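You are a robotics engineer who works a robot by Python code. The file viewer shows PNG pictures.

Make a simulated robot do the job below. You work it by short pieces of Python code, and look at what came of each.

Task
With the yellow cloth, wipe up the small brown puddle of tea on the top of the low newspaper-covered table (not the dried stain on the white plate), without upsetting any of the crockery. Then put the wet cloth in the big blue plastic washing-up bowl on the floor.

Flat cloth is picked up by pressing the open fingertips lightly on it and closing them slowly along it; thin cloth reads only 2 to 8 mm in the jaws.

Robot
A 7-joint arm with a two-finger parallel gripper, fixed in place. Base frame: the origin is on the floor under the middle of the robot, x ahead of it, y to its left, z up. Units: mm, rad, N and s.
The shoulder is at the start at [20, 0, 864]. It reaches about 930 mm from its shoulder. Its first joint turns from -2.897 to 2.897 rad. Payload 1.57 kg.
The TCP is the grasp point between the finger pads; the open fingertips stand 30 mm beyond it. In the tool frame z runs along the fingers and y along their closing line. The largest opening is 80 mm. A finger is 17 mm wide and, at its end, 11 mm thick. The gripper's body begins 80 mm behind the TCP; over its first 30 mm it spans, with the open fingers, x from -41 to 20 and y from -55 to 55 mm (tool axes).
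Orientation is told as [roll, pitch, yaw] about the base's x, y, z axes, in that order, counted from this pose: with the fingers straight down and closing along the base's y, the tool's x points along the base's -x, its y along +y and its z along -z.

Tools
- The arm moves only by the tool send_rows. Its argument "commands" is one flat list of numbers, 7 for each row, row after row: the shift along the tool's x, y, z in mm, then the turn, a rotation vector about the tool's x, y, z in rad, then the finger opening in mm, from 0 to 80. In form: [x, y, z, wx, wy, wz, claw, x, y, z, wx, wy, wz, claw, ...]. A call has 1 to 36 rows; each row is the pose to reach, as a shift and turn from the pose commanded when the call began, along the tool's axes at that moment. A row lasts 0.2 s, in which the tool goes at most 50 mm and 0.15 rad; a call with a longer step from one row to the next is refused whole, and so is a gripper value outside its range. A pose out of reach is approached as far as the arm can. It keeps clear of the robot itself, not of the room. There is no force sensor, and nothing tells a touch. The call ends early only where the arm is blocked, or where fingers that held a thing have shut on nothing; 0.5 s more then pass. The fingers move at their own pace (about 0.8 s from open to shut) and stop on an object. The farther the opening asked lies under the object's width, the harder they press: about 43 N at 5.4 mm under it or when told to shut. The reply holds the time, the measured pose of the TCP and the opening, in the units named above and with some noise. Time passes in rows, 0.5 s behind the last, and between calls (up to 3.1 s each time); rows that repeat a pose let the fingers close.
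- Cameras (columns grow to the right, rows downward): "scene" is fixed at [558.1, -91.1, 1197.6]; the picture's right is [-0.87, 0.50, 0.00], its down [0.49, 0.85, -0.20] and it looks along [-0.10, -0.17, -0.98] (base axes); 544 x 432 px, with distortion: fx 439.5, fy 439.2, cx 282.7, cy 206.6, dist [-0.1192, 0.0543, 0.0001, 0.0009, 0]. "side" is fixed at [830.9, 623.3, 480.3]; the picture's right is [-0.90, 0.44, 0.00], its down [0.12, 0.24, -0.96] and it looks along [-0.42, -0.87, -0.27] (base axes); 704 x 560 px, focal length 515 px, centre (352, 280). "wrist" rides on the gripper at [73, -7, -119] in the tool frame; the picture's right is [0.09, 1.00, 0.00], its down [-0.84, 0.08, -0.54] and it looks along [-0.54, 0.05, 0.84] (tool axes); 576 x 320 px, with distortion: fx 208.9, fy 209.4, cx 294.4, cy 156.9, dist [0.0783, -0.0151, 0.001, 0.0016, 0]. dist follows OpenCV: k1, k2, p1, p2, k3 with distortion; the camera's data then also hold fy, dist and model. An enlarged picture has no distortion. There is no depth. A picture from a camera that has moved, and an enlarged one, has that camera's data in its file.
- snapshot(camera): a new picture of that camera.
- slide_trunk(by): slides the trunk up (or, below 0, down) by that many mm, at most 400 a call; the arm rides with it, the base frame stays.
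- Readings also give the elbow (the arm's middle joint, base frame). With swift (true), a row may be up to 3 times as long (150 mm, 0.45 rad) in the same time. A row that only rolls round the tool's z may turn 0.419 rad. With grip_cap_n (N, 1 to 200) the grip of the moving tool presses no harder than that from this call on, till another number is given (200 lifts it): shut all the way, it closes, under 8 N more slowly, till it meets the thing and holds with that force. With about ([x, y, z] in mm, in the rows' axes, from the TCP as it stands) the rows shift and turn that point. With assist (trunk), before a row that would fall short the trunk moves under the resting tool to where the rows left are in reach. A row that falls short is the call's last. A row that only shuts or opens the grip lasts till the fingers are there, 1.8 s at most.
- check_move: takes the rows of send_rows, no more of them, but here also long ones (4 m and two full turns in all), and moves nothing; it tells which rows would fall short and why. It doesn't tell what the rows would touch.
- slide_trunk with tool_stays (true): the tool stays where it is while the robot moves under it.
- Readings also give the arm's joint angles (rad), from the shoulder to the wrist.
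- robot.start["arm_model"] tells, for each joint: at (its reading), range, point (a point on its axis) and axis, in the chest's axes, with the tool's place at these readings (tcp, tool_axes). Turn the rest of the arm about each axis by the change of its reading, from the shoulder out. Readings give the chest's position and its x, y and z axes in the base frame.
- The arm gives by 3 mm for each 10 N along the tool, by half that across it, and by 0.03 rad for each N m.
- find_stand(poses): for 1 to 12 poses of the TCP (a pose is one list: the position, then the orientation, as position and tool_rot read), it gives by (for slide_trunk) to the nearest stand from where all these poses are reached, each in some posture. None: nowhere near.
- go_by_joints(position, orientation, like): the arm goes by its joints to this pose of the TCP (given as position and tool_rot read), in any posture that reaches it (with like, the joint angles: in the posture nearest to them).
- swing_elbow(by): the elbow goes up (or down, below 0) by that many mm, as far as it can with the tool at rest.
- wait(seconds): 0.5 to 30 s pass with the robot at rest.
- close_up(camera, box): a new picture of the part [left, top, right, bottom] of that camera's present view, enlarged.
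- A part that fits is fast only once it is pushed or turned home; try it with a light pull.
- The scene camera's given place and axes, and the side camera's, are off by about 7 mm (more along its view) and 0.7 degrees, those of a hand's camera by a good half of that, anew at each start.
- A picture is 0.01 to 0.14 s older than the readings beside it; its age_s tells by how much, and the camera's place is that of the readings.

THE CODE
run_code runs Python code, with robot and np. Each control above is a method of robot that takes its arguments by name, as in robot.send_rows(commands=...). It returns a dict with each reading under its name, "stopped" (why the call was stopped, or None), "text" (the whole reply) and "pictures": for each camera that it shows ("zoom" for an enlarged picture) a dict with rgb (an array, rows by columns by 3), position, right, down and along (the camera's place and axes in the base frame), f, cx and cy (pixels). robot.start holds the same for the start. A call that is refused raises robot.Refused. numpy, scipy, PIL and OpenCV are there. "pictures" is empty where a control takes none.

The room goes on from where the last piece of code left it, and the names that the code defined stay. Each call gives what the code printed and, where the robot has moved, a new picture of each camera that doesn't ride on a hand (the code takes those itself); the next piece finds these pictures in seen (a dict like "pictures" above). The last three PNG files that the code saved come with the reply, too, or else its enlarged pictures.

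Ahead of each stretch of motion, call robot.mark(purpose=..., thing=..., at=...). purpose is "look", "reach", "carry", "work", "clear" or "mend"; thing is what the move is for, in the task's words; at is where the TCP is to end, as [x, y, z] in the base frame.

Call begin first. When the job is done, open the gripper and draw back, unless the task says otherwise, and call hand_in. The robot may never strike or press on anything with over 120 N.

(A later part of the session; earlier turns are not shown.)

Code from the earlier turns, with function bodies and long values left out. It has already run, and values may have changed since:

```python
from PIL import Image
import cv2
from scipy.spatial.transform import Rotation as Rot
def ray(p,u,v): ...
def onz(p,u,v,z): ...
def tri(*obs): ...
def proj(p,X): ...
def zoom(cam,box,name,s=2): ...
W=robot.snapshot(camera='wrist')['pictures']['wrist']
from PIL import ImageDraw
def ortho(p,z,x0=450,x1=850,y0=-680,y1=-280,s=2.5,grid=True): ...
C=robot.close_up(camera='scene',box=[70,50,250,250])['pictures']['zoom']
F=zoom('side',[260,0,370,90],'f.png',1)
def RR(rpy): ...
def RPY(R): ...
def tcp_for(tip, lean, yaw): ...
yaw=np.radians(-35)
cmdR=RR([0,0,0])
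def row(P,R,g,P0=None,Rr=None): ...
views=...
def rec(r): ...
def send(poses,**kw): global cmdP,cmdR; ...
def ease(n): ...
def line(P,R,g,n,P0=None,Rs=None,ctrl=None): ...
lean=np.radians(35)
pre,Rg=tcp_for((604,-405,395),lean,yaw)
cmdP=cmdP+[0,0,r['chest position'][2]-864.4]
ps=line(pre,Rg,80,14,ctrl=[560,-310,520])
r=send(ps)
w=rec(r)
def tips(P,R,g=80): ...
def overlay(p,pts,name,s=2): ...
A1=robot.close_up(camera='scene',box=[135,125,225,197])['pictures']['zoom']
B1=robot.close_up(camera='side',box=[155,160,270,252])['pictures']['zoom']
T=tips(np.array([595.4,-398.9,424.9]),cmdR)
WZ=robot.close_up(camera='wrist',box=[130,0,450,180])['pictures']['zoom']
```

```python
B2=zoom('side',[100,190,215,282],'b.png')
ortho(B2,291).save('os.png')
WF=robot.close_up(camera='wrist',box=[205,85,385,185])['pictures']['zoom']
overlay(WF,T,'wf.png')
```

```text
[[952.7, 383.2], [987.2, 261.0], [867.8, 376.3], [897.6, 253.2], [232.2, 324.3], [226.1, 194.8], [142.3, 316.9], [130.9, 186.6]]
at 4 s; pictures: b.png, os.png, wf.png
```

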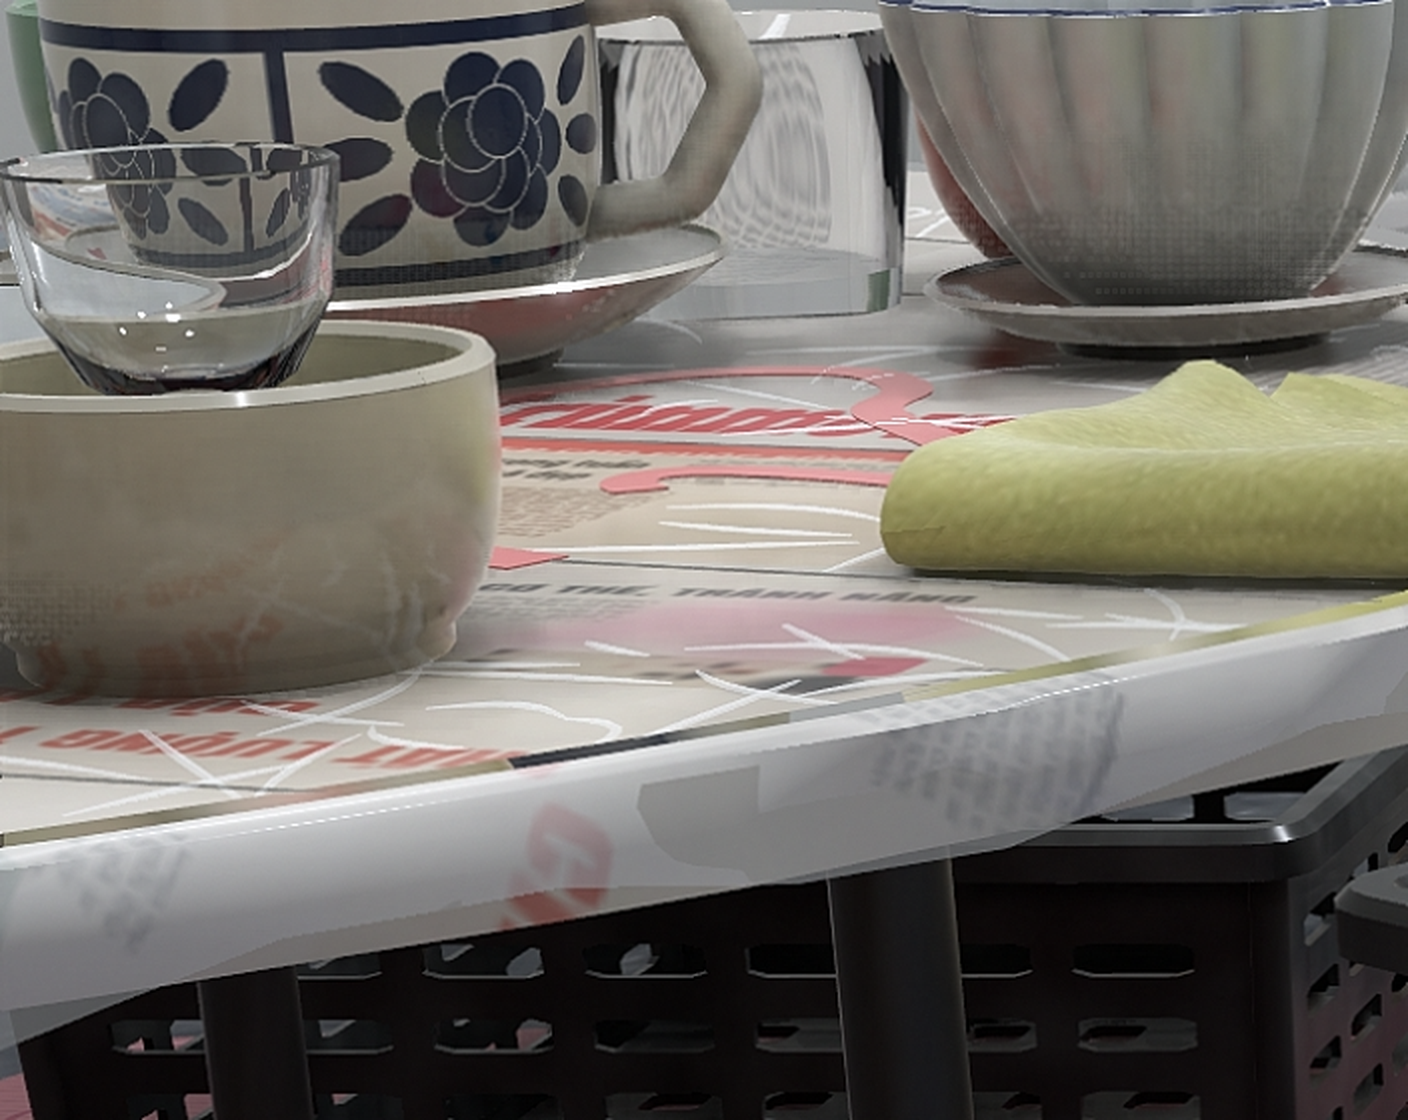

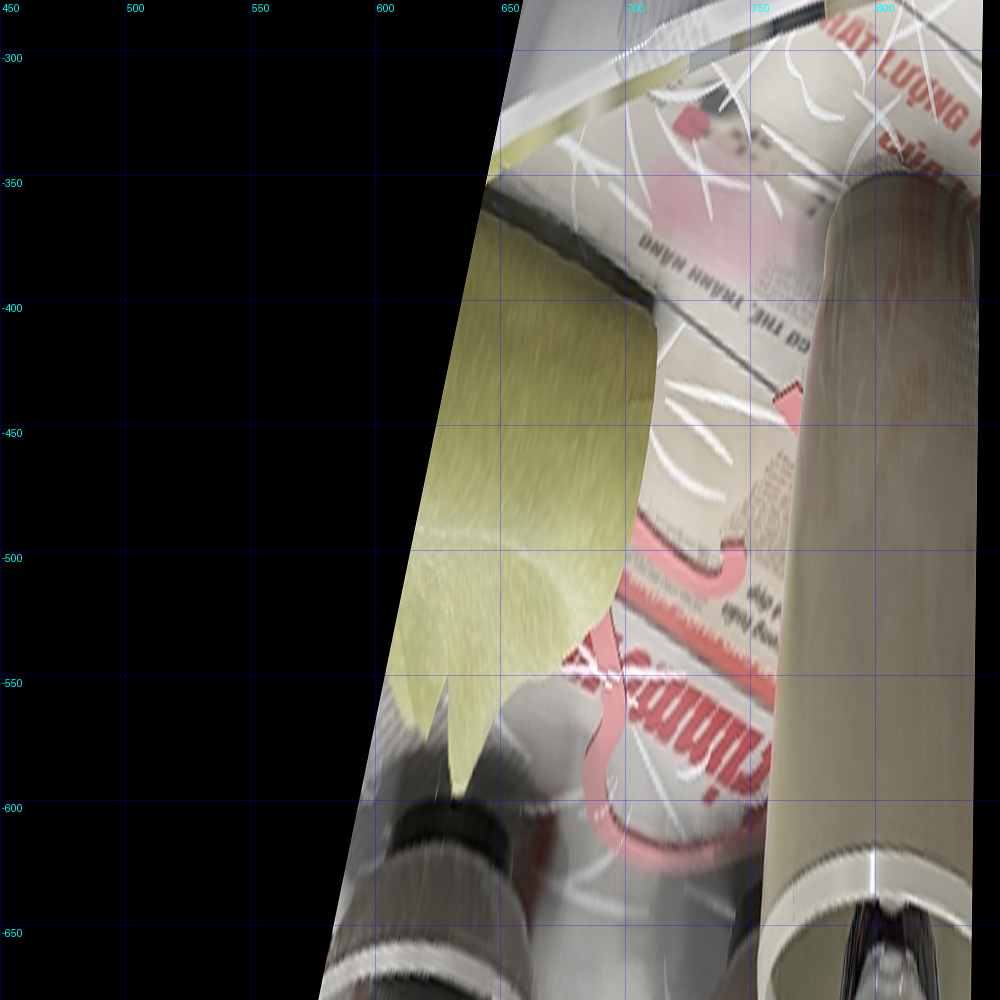

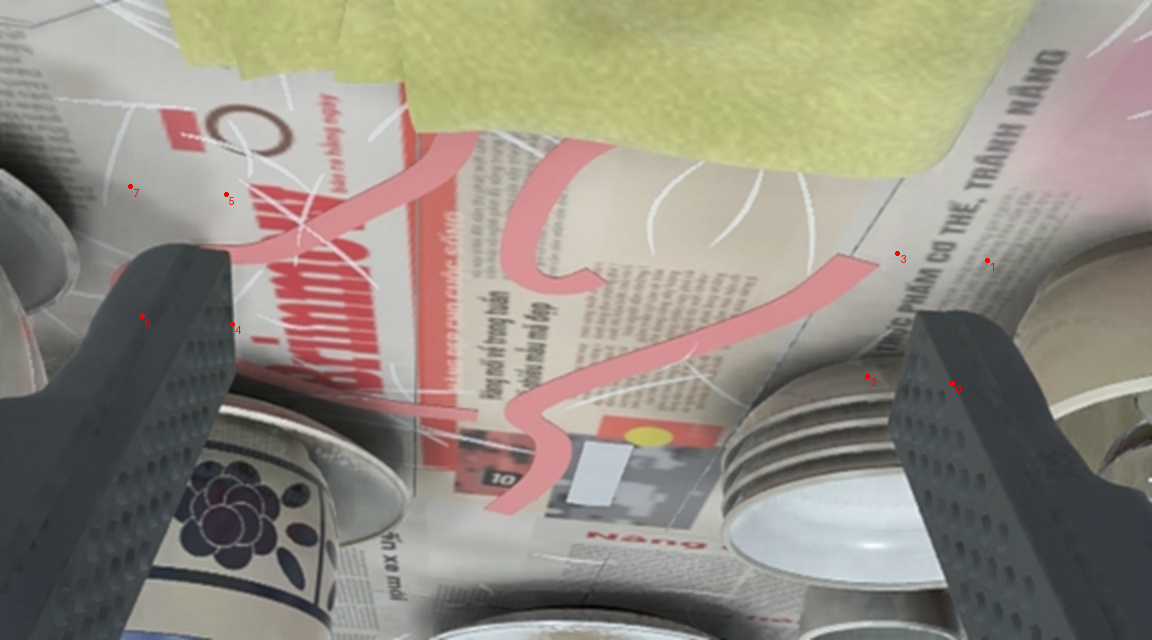

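```python
from scipy.optimize import least_squares
def gimg(p,z,**k):
    a=np.array(ortho(p,z,grid=False,**k)).astype('f')[...,1]
    return cv2.GaussianBlur(a,(0,0),2)
ext=dict(x0=450,x1=950,y0=-700,y1=-200,s=2.5)
gS=gimg(C,290,**ext)
def px(x,y): return int(round((x-450)*2.5)),int(round((-200-y)*2.5))
feats=[(650,-524),(726,-316),(716,-366),(740,-384),(762,-424),(736,-492),(700,-540),(572,-526),(790,-540),(736,-566),(784,-490),(834,-530),(690,-500)]
cams=[('side',B2,291,(2,-15)),(0,views[0]['W'],290,(18,-22)),(1,views[1]['W'],290,(18,-22)),(2,WZ,298,(19,-12))]
obs=[]
for j,(x,y) in enumerate(feats):
    u,v=px(x,y);h=36;t=gS[v-h:v+h+1,u-h:u+h+1]
    obs.append(('scene',C,j,proj(C,[x,y,290])[0]))
    for n,p,z,o in cams:
        g=gimg(p,z,**ext) if ('g',z) not in p else p[('g',z)];p[('g',z)]=g
        uu,vv=px(x+o[0],y+o[1]);m=36
        res=cv2.matchTemplate(g[vv-h-m:vv+h+m+1,uu-h-m:uu+h+m+1],t,cv2.TM_CCOEFF_NORMED)
        _,sc,_,l=cv2.minMaxLoc(res)
        X=450+(uu+l[0]-m)/2.5;Y=-200-(vv+l[1]-m)/2.5
        if sc>0.72: obs.append((n,p,j,proj(p,[X,Y,z])[0]));print(j,n,round(sc,2),round(X-x,1),round(Y-y,1))
h2=lambda u,v:np.array([(u+.5)/2-.5,(v+.5)/2-.5])
fobs=[('side',F,0,[0,-40,30],np.array([271,513.])),('side',F,0,[0,45.5,30],np.array([411,475.])),
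('side',views[1]['F'],1,[0,-40,30],np.array([277,539.])),('side',views[1]['F'],1,[0,45.5,30],np.array([415,521.])),
('side',B1,2,[0,-40,30],h2(951.5,222.5)),('side',B1,2,[0,45.5,30],h2(743.5,263.5)),
('scene',A1,2,[-8,-40,30],h2(556,219)),('scene',A1,2,[-8,40,30],h2(481,699)),
(2,WF,2,[0,-40,30],h2(232.5,311)),(2,WF,2,[0,40,30],h2(902.5,367))]
def adj(n,p,x):
    q={k:v for k,v in p.items()}
    if n in('scene','side'):
        d=x[0:6] if n=='scene' else x[6:12]
        M=Rot.from_rotvec(d[3:]).as_matrix();q['position']=p['position']+d[:3]
    else:
        V=views[n];Rt=RR(V['rot']);e=x[19+6*n:25+6*n];E=Rot.from_rotvec(e[3:]).as_matrix()
        M=E@Rot.from_rotvec(Rt@x[15:18]).as_matrix()
        q['position']=V['pos']+e[:3]+E@(Rt@(np.array([73,-7,-119.])+x[12:15]))
    for k in('right','down','along'): q[k]=M@p[k]
    return q
def fit():
    nv=len(views);o=19+6*nv
    def res(x):
        r=[x[0:3]/6,x[3:6]/0.009,x[6:9]/6,x[9:12]/0.009,x[12:15]/3.5,x[15:18]/0.006]
        for n in range(nv): r+=[x[19+6*n:22+6*n]/0.8,x[22+6*n:25+6*n]/0.003]
        for n,p,j,uv in obs:
            X=np.r_[x[o+2*j:o+2*j+2],x[18]];dist=np.linalg.norm(X-p['position'])
            r.append((proj(adj(n,p,x),X)[0]-uv)*dist/p['f']/(1.2 if n in(0,1) else 0.5))
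        for n,p,k,pt,uv in fobs:
            V=views[k];e=x[19+6*k:25+6*k];X=V['pos']+e[:3]+Rot.from_rotvec(e[3:]).as_matrix()@RR(V['rot'])@pt;dist=np.linalg.norm(X-p['position'])
            r.append((proj(adj(n,p,x),X)[0]-uv)*dist/p['f']/0.7)
        return np.concatenate(r)
    x0=np.zeros(o+2*len(feats));x0[18]=298;x0[o:]=np.ravel(feats)
    s=least_squares(res,x0,loss='soft_l1',x_scale='jac')
    cov=np.linalg.inv(s.jac.T@s.jac)
    np.set_printoptions(suppress=True,linewidth=150)
    print('table',s.x[18],np.sqrt(cov[18,18]),'rms',np.sqrt(np.mean(s.fun**2)),np.abs(s.fun).max());print(s.x[:18].reshape(3,6).round(3));print(s.x[19:o].reshape(-1,6).round(3));print(s.fun[-2*len(fobs):].round(1))
    return s.x
X=fit();ZT=X[18]
ortho(adj('scene',C,X),ZT).save('o.png');ortho(adj(2,WZ,X),ZT).save('ow.png')
```

```text
0 0 0.91 15.6 -23.6
0 1 0.91 16.0 -24.4
0 2 0.95 14.8 -16.4
1 side 0.94 0.8 -17.6
1 2 0.96 16.8 -5.6
2 side 0.73 1.2 -17.2
2 0 0.9 17.6 -16.4
2 1 0.92 17.6 -16.4
3 side 0.91 2.4 -17.2
3 0 0.92 19.6 -17.6
3 1 0.93 20.0 -18.0
3 2 0.95 18.4 -8.8
4 side 0.74 2.4 -17.6
4 0 0.97 20.0 -19.2
4 1 0.98 21.2 -19.6
4 2 0.99 19.6 -10.8
5 side 0.84 3.6 -15.6
5 0 0.95 19.6 -22.8
5 1 0.95 20.8 -24.0
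5 2 0.97 19.6 -15.2
6 0 0.83 18.0 -24.8
6 1 0.85 18.8 -25.6
6 2 0.92 18.0 -17.6
7 0 0.75 12.4 -23.6
7 1 0.78 12.8 -24.4
7 2 0.86 11.6 -17.2
8 0 0.94 22.8 -25.6
8 1 0.94 24.0 -26.8
8 2 0.95 23.2 -18.0
9 side 0.96 4.8 -14.4
9 0 0.84 20.0 -26.4
9 1 0.85 20.8 -27.6
9 2 0.91 20.0 -19.2
10 0 0.91 21.6 -22.8
10 1 0.92 22.8 -23.2
10 2 0.93 21.6 -14.4
11 0 0.95 24.4 -24.8
11 1 0.95 26.0 -26.4
11 2 0.97 25.6 -17.2
12 0 0.97 17.6 -22.8
12 1 0.97 18.0 -23.6
12 2 0.98 16.8 -15.2
table 299.0413478835739 1.1717552876017803 rms 0.3906408627972511 1.4060637244940968
[[-3.917  3.439  4.102 -0.012 -0.008  0.006]
 [ 5.809 -3.667 -0.009 -0.005  0.004 -0.004]
 [ 1.766  0.082  4.921  0.     0.004 -0.001]]
[[-0.082  0.021  0.261 -0.    -0.     0.001]
 [ 0.495 -0.41  -0.784  0.     0.001  0.001]
 [-0.401  0.395  0.272  0.001 -0.    -0.001]]
[ 0.7 -0.5 -1.   0.7  1.1 -0.8 -0.4 -0.  -0.5  0.6 -0.4  0.3  0.1  0.8  0.8 -1.   0.5  0.3 -0.5  0.2]
at 4 s; pictures: o.png, ow.png
```

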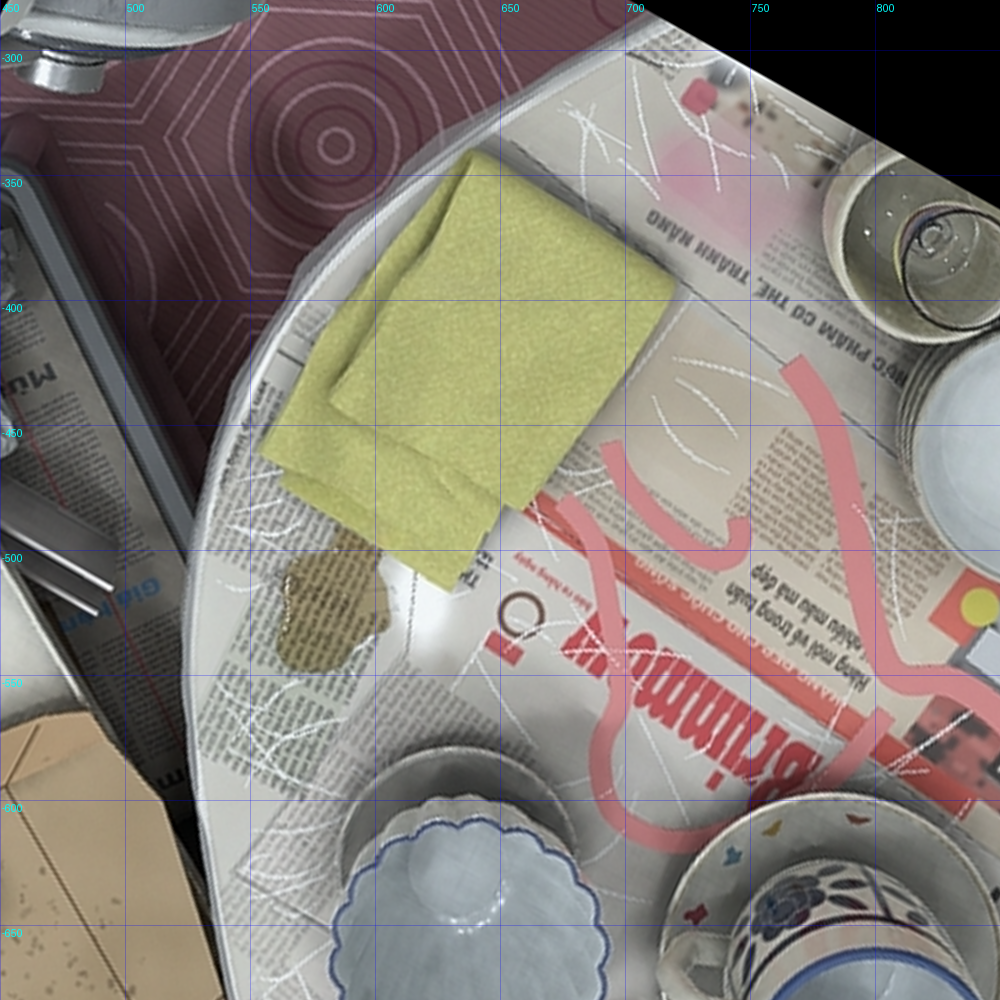

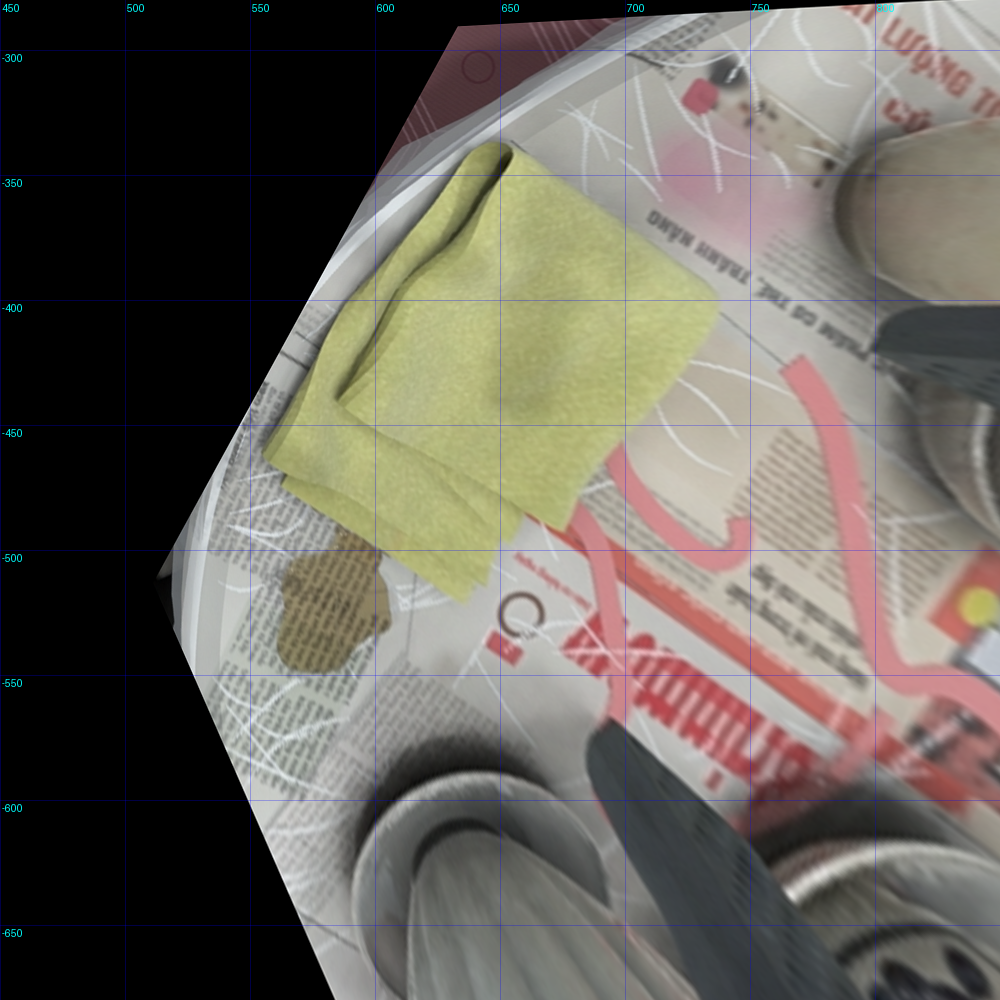

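```python
av=np.array([np.sin(yaw),-np.cos(yaw),0]);bv=np.array([np.cos(yaw),np.sin(yaw),0])
def pose(a,b,z,L=35,Y=-35,tilt=0.):
    R=Rot.from_rotvec(bv*tilt).as_matrix()@RR([0,-np.radians(L),np.radians(Y)])
    return a*av+b*bv+[0,0,z]-R@np.array([8.5,0,30]),R
def tipof(r):
    t=np.array(r['position'])+RR(r['tool_rot'])@np.array([8.5,0,30]);return np.round([t@av,t@bv,t[2]],1)
for args in [(-5,771,300.5,35),(125,772,303,38,-40),(125,772,303,40,-42),(135,775,303,42,-42)]:
    P,R=pose(*args);print(args,np.linalg.norm(P-225*R[:,2]-[20,1,820]).round(1),robot.check_move(commands=row(P,R,80))['text'])
P,R=pose(-5,771,300.8,35,-35,0.015)
print(tips(P,R).round(1))
robot.mark(purpose='reach',thing='yellow cloth',at=[float(v) for v in P])
r=send(line(P,R,80,11,ctrl=P+[0,0,40]));w=rec(r);print(tipof(r))
def looks(sb=[135,110,235,220],db=[155,170,270,262]):
    global A2,B3,WF2
    A2=zoom('scene',sb,'a.png');B3=zoom('side',db,'b.png');WF2=zoom('wrist',[150,30,440,200],'w.png')
looks()
```

```text
(-5, 771, 300.5, 35) 687.6 every row is in reach
(125, 772, 303, 38, -40) 692.7 every row is in reach
(125, 772, 303, 40, -42) 688.4 every row is in reach
(135, 775, 303, 42, -42) 689.3 every row is in reach
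[[ 675.  -404.5  311.3]
 [ 663.7 -396.4  301.6]
 [ 668.7 -413.5  311.1]
 [ 657.4 -405.4  301.4]
 [ 622.8 -479.   309.9]
 [ 611.5 -470.9  300.2]
 [ 616.5 -488.   309.8]
 [ 605.2 -479.9  300. ]]
t: 6.9
position: [627.4, -430.9, 332.9]
tool_rot: [0.012, -0.612, -0.617]
grip_width: 80.0
joint angles: [0.625, 1.723, 0.005, 0.632, 0.082, 0.175, -0.089]
elbow: [304.5, -202.7, 733.9]
joints allow a turn about the tool's z of: [3.665, -3.665]
trunk travel left (down, up): [0.0, 480.0]
chest position: [0.3, 1.0, 819.8]
chest axes: [[1.0, 0.0, 0.0], [0.0, 1.0, 0.0], [0.0, 0.0, 1.0]]
cmd [ 625.8 -432.6  330.2] [ 0.018 -0.611 -0.621]
[ -7.2 771.4 303.5]
at 7 s; pictures: scene, side, a.png, b.png, w.png
```

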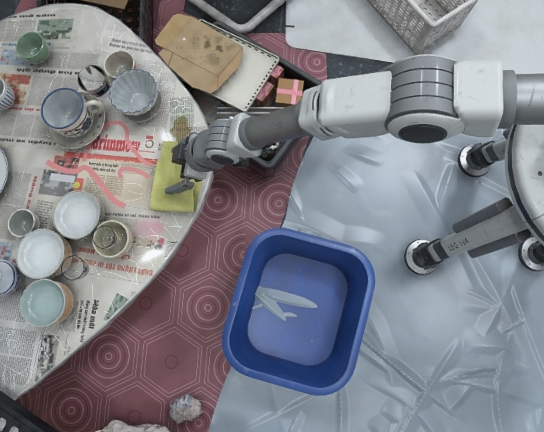

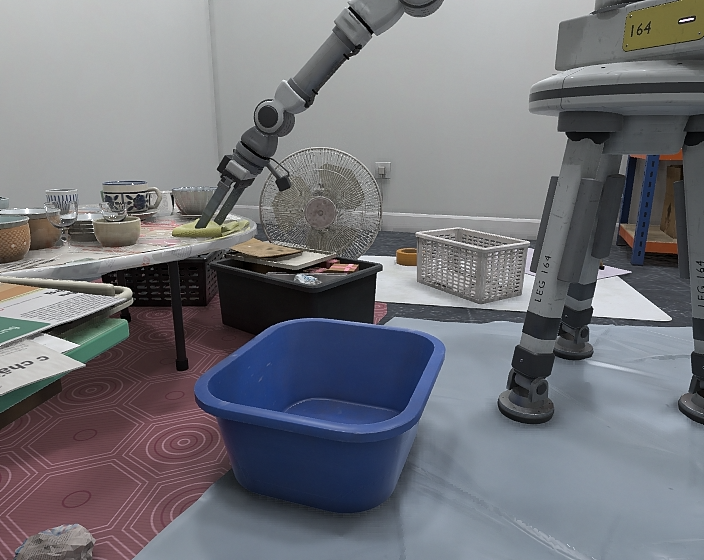

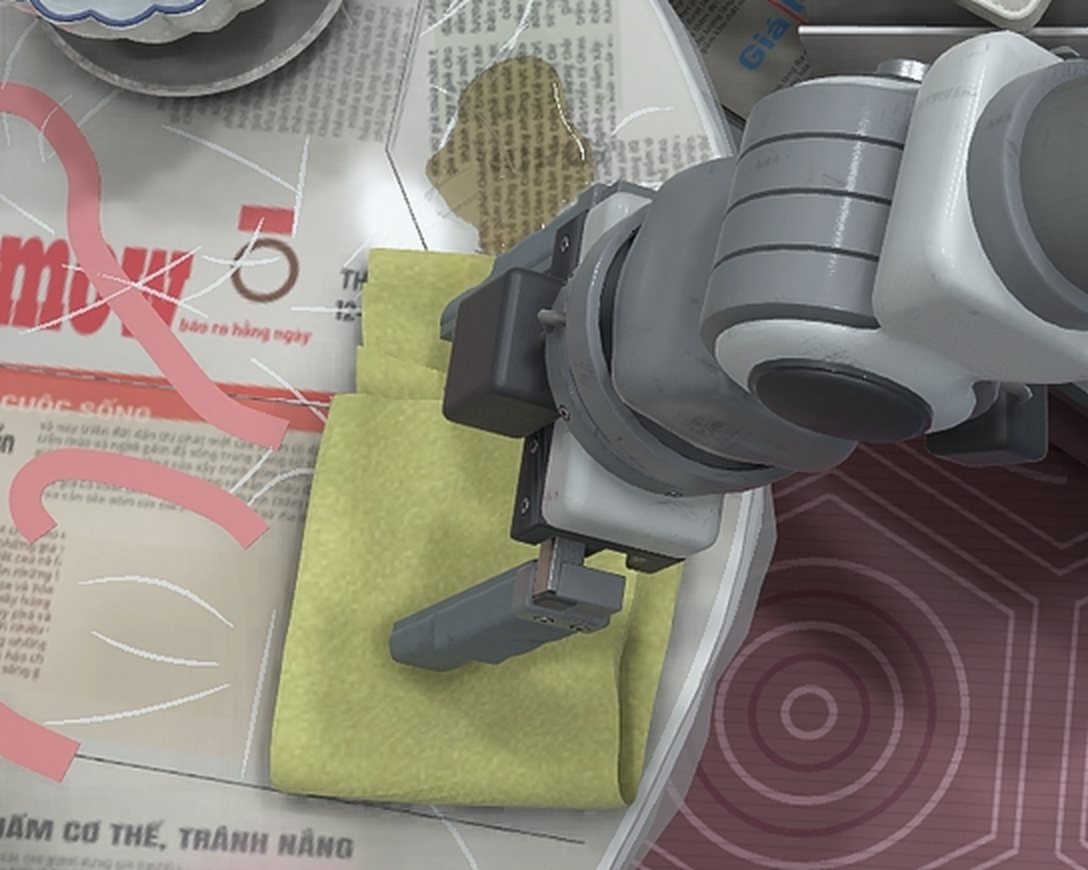

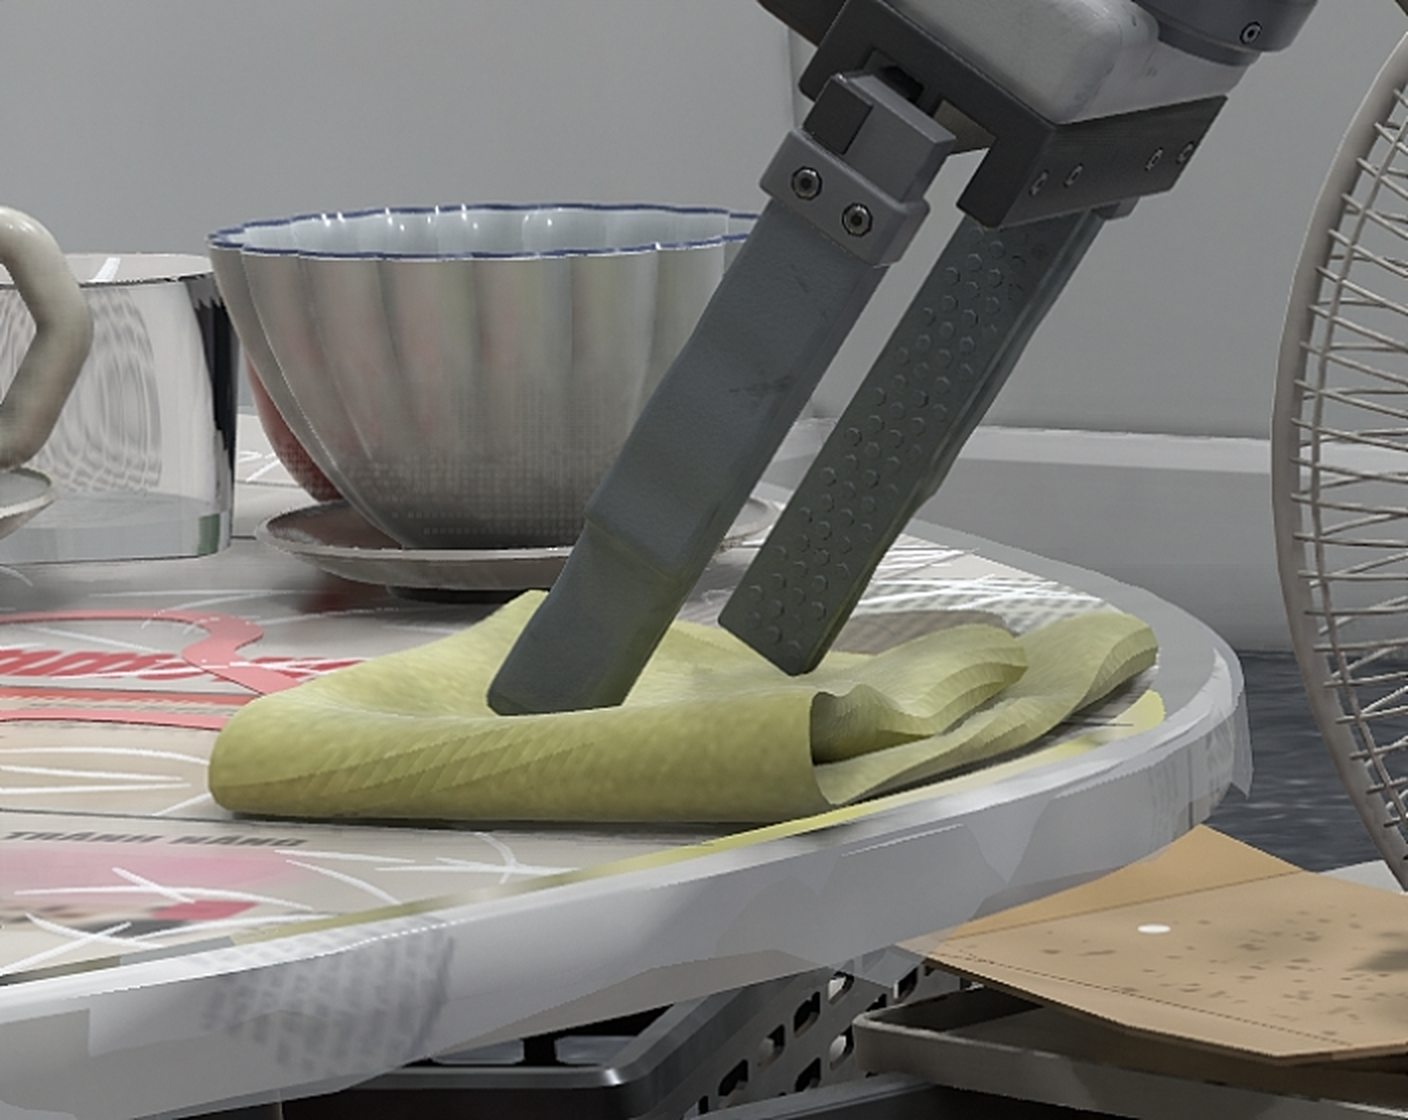

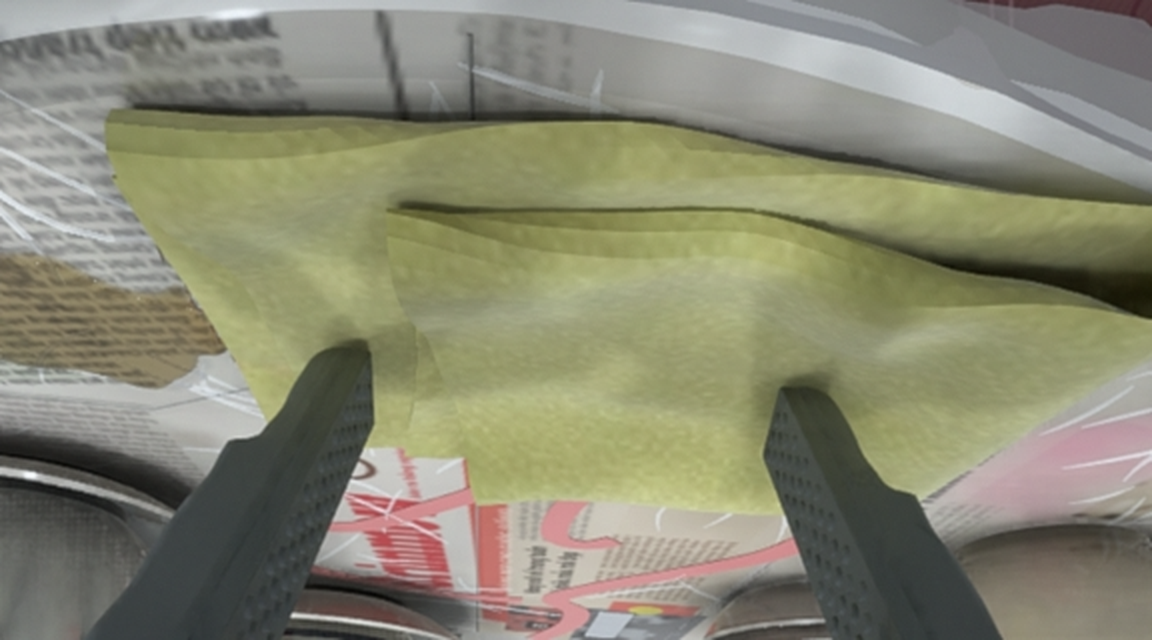

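```python
WZ3=robot.close_up(camera='wrist',box=[0,0,576,320])['pictures']['zoom']
Xe=np.r_[X[:37],np.zeros(60)]
ortho(adj(3,views[3]['W'],Xe),ZT).save('ow.png')
wl=zoom('wrist',[205,100,301,153],'wl.png');wr=zoom('wrist',[300,105,396,158],'wr.png')
Bs=adj('side',B3,X)
print(proj(Bs,tips(np.array(r['position']),RR(r['tool_rot'])))*2)
gS2=gimg(adj('scene',C,X),ZT,**ext)
for z in [297,299,301]:
    g=gimg(adj(3,views[3]['W'],Xe),z,**ext);o=[]
    for (x,y) in [(655,-531),(730,-322),(720,-372),(766,-430),(740,-498),(578,-533),(548,-485)]:
        u,v=px(x,y);h=30;m=25;t=gS2[v-h:v+h+1,u-h:u+h+1]
        _,sc,_,l=cv2.minMaxLoc(cv2.matchTemplate(g[v-h-m:v+h+m+1,u-h-m:u+h+m+1],t,cv2.TM_CCOEFF_NORMED));o.append((round(sc,2),(l[0]-m)/2.5,-(l[1]-m)/2.5))
    print(z,o)
```

```text
[[472.97154258 693.68351932]
 [560.15933359 756.99398788]
 [503.59824885 683.0756865 ]
 [589.86352249 745.73102892]
 [708.47757448 612.11390515]
 [788.57883915 670.38399741]
 [734.41128515 603.13153321]
 [813.73320402 660.84619854]]
297 [(0.39, 6.8, 9.6), (0.95, 8.0, 1.2), (0.56, -3.6, -8.4), (0.25, 5.6, 0.0), (0.89, 8.4, -5.2), (0.81, 3.6, -8.0), (0.73, 2.0, -4.8)]
299 [(0.4, 10.0, 10.0), (0.95, 3.2, 0.4), (0.56, -8.0, -8.0), (0.25, 0.0, 1.6), (0.89, 2.8, -2.0), (0.83, 2.0, -4.0), (0.74, 1.2, -1.6)]
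301 [(0.4, 10.0, 10.0), (0.95, -2.0, -0.8), (0.55, -5.6, -8.8), (0.25, -5.6, 2.8), (0.89, -2.4, 1.6), (0.81, 0.8, 0.4), (0.74, 0.8, 1.2)]
at 7 s; pictures: ow.png, wl.png, wr.png
```

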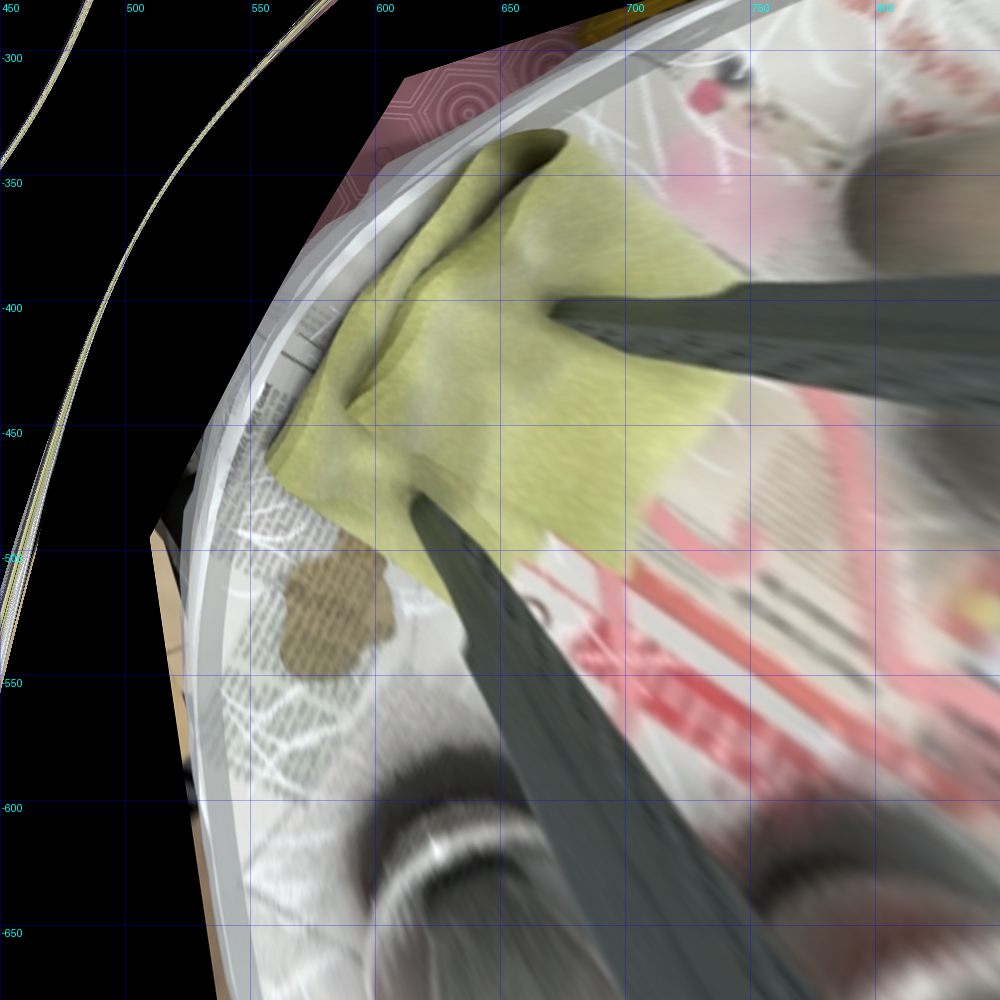

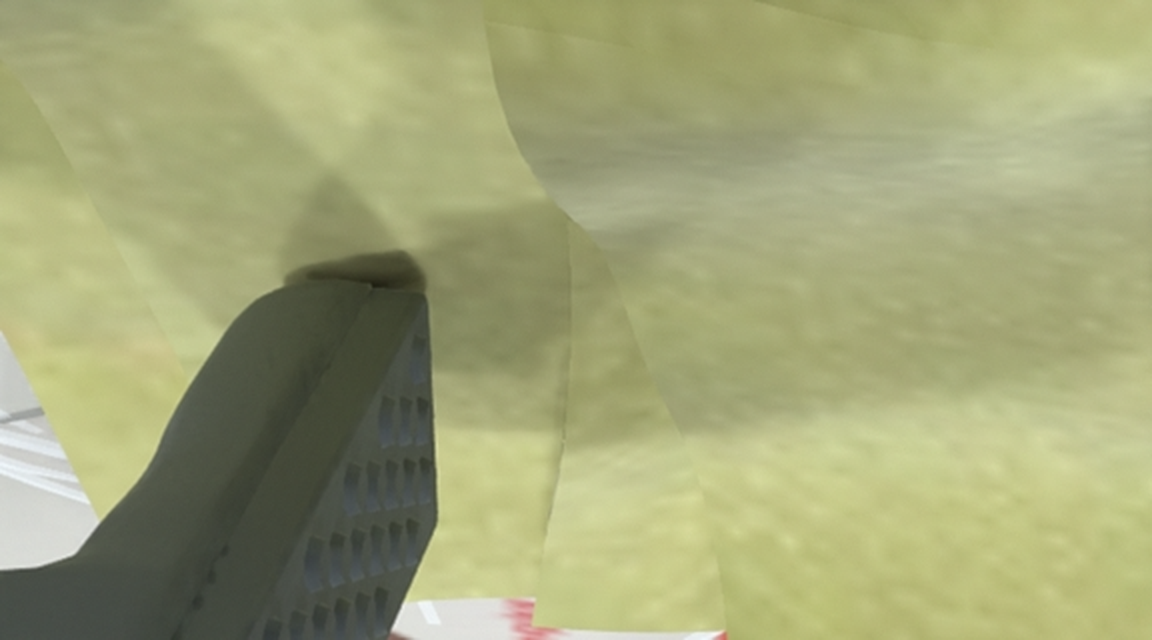

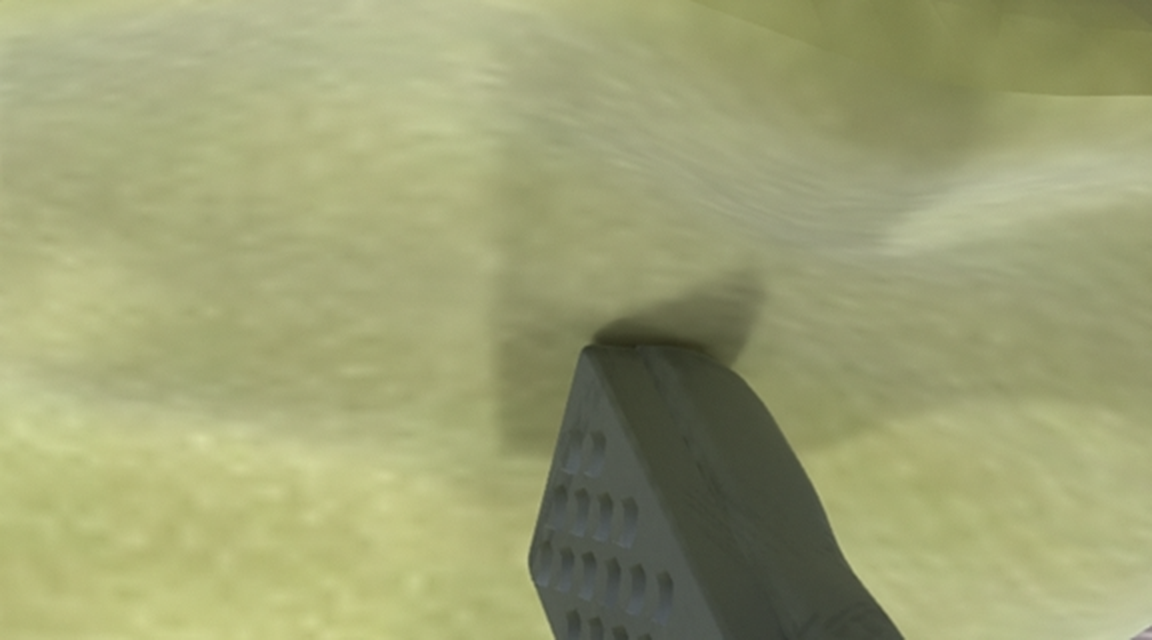

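```python
P,R=pose(-5,771,298.8,35,-35,0.018)
robot.mark(purpose='reach',thing='yellow cloth',at=[float(v) for v in P])
ps=[(P,R,80)]+[(P,R,g) for g in [75,70,65,60,55,50,45,40,35,30,25,20,15,0]]
r=send(ps);print(tipof(r))
looks()
```

```text
t: 28.2
position: [625.7, -431.4, 331.7]
tool_rot: [0.027, -0.613, -0.623]
grip_width: 7.5
joint angles: [0.637, 1.724, 0.028, 0.634, 0.079, 0.173, -0.108]
elbow: [302.0, -208.1, 732.3]
joints allow a turn about the tool's z of: [3.665, -3.665]
trunk travel left (down, up): [0.0, 480.0]
chest position: [0.1, 1.1, 819.8]
chest axes: [[1.0, 0.0, 0.0003], [0.0, 1.0, -0.0002], [-0.0003, 0.0002, 1.0]]
cmd [ 625.7 -432.7  328.2] [ 0.022 -0.611 -0.623]
[ -6.2 770.3 302.3]
at 28 s; pictures: scene, side, a.png, b.png, w.png
```

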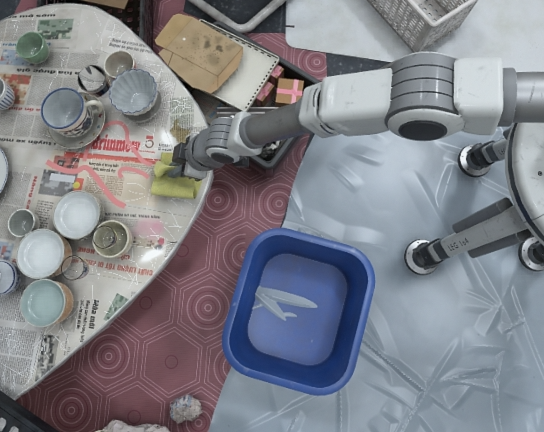

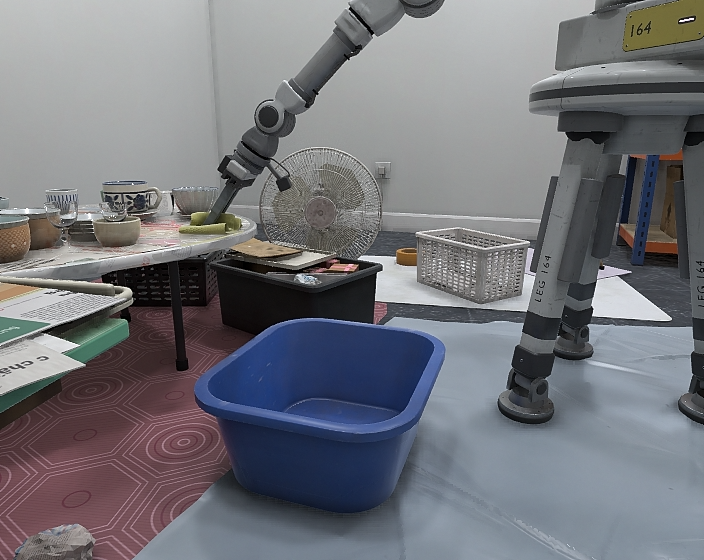

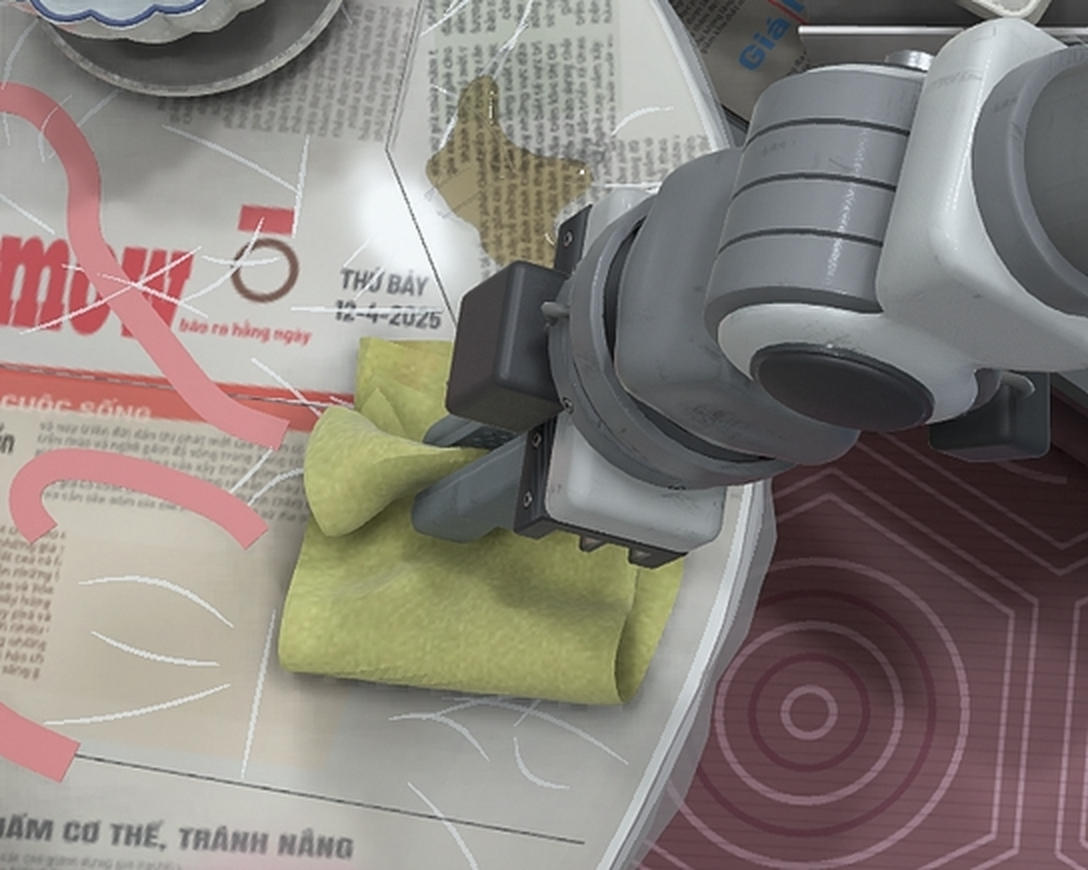

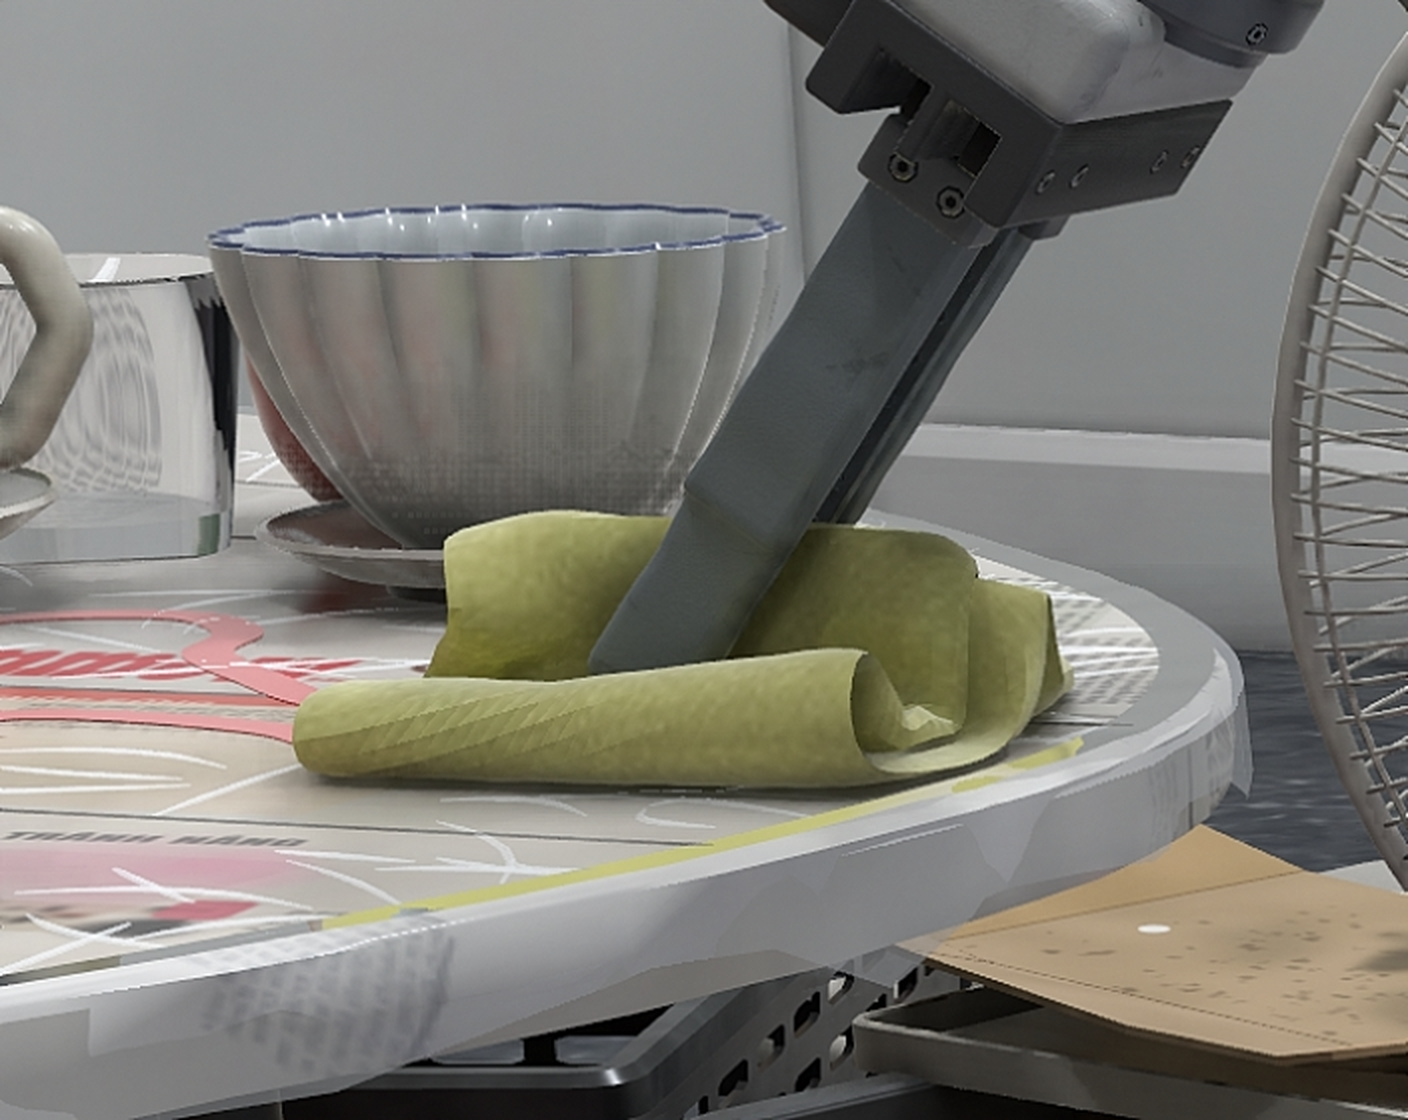

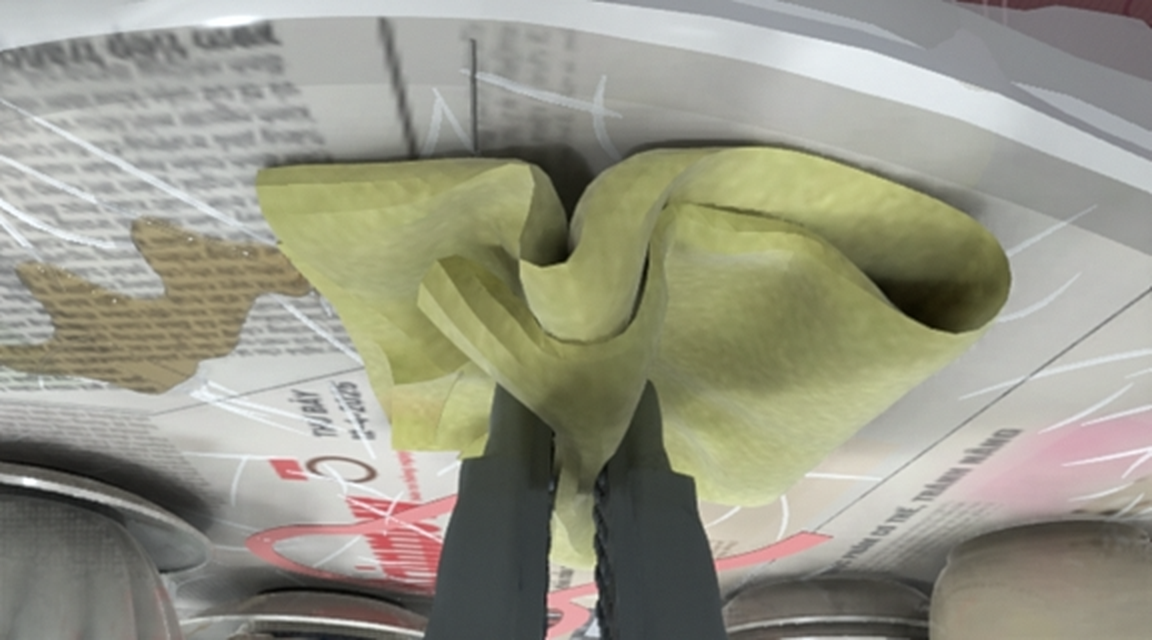

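```python
def wcam(r,p):
    views.append(dict(W=p,pos=np.array(r['position']),rot=np.array(r['tool_rot'])))
    return adj(len(views)-1,p,np.r_[X[:19],np.zeros(600)])
wz=robot.close_up(camera='wrist',box=[60,20,330,170])['pictures']['zoom']
Image.fromarray(wz['rgb']).resize((1152,640),Image.LANCZOS).save('w.png')
ortho(wcam(r,wz),300,x0=490,x1=740,y0=-620,y1=-370,s=4).save('ow.png')
```

```text
at 28 s; pictures: w.png, ow.png
```

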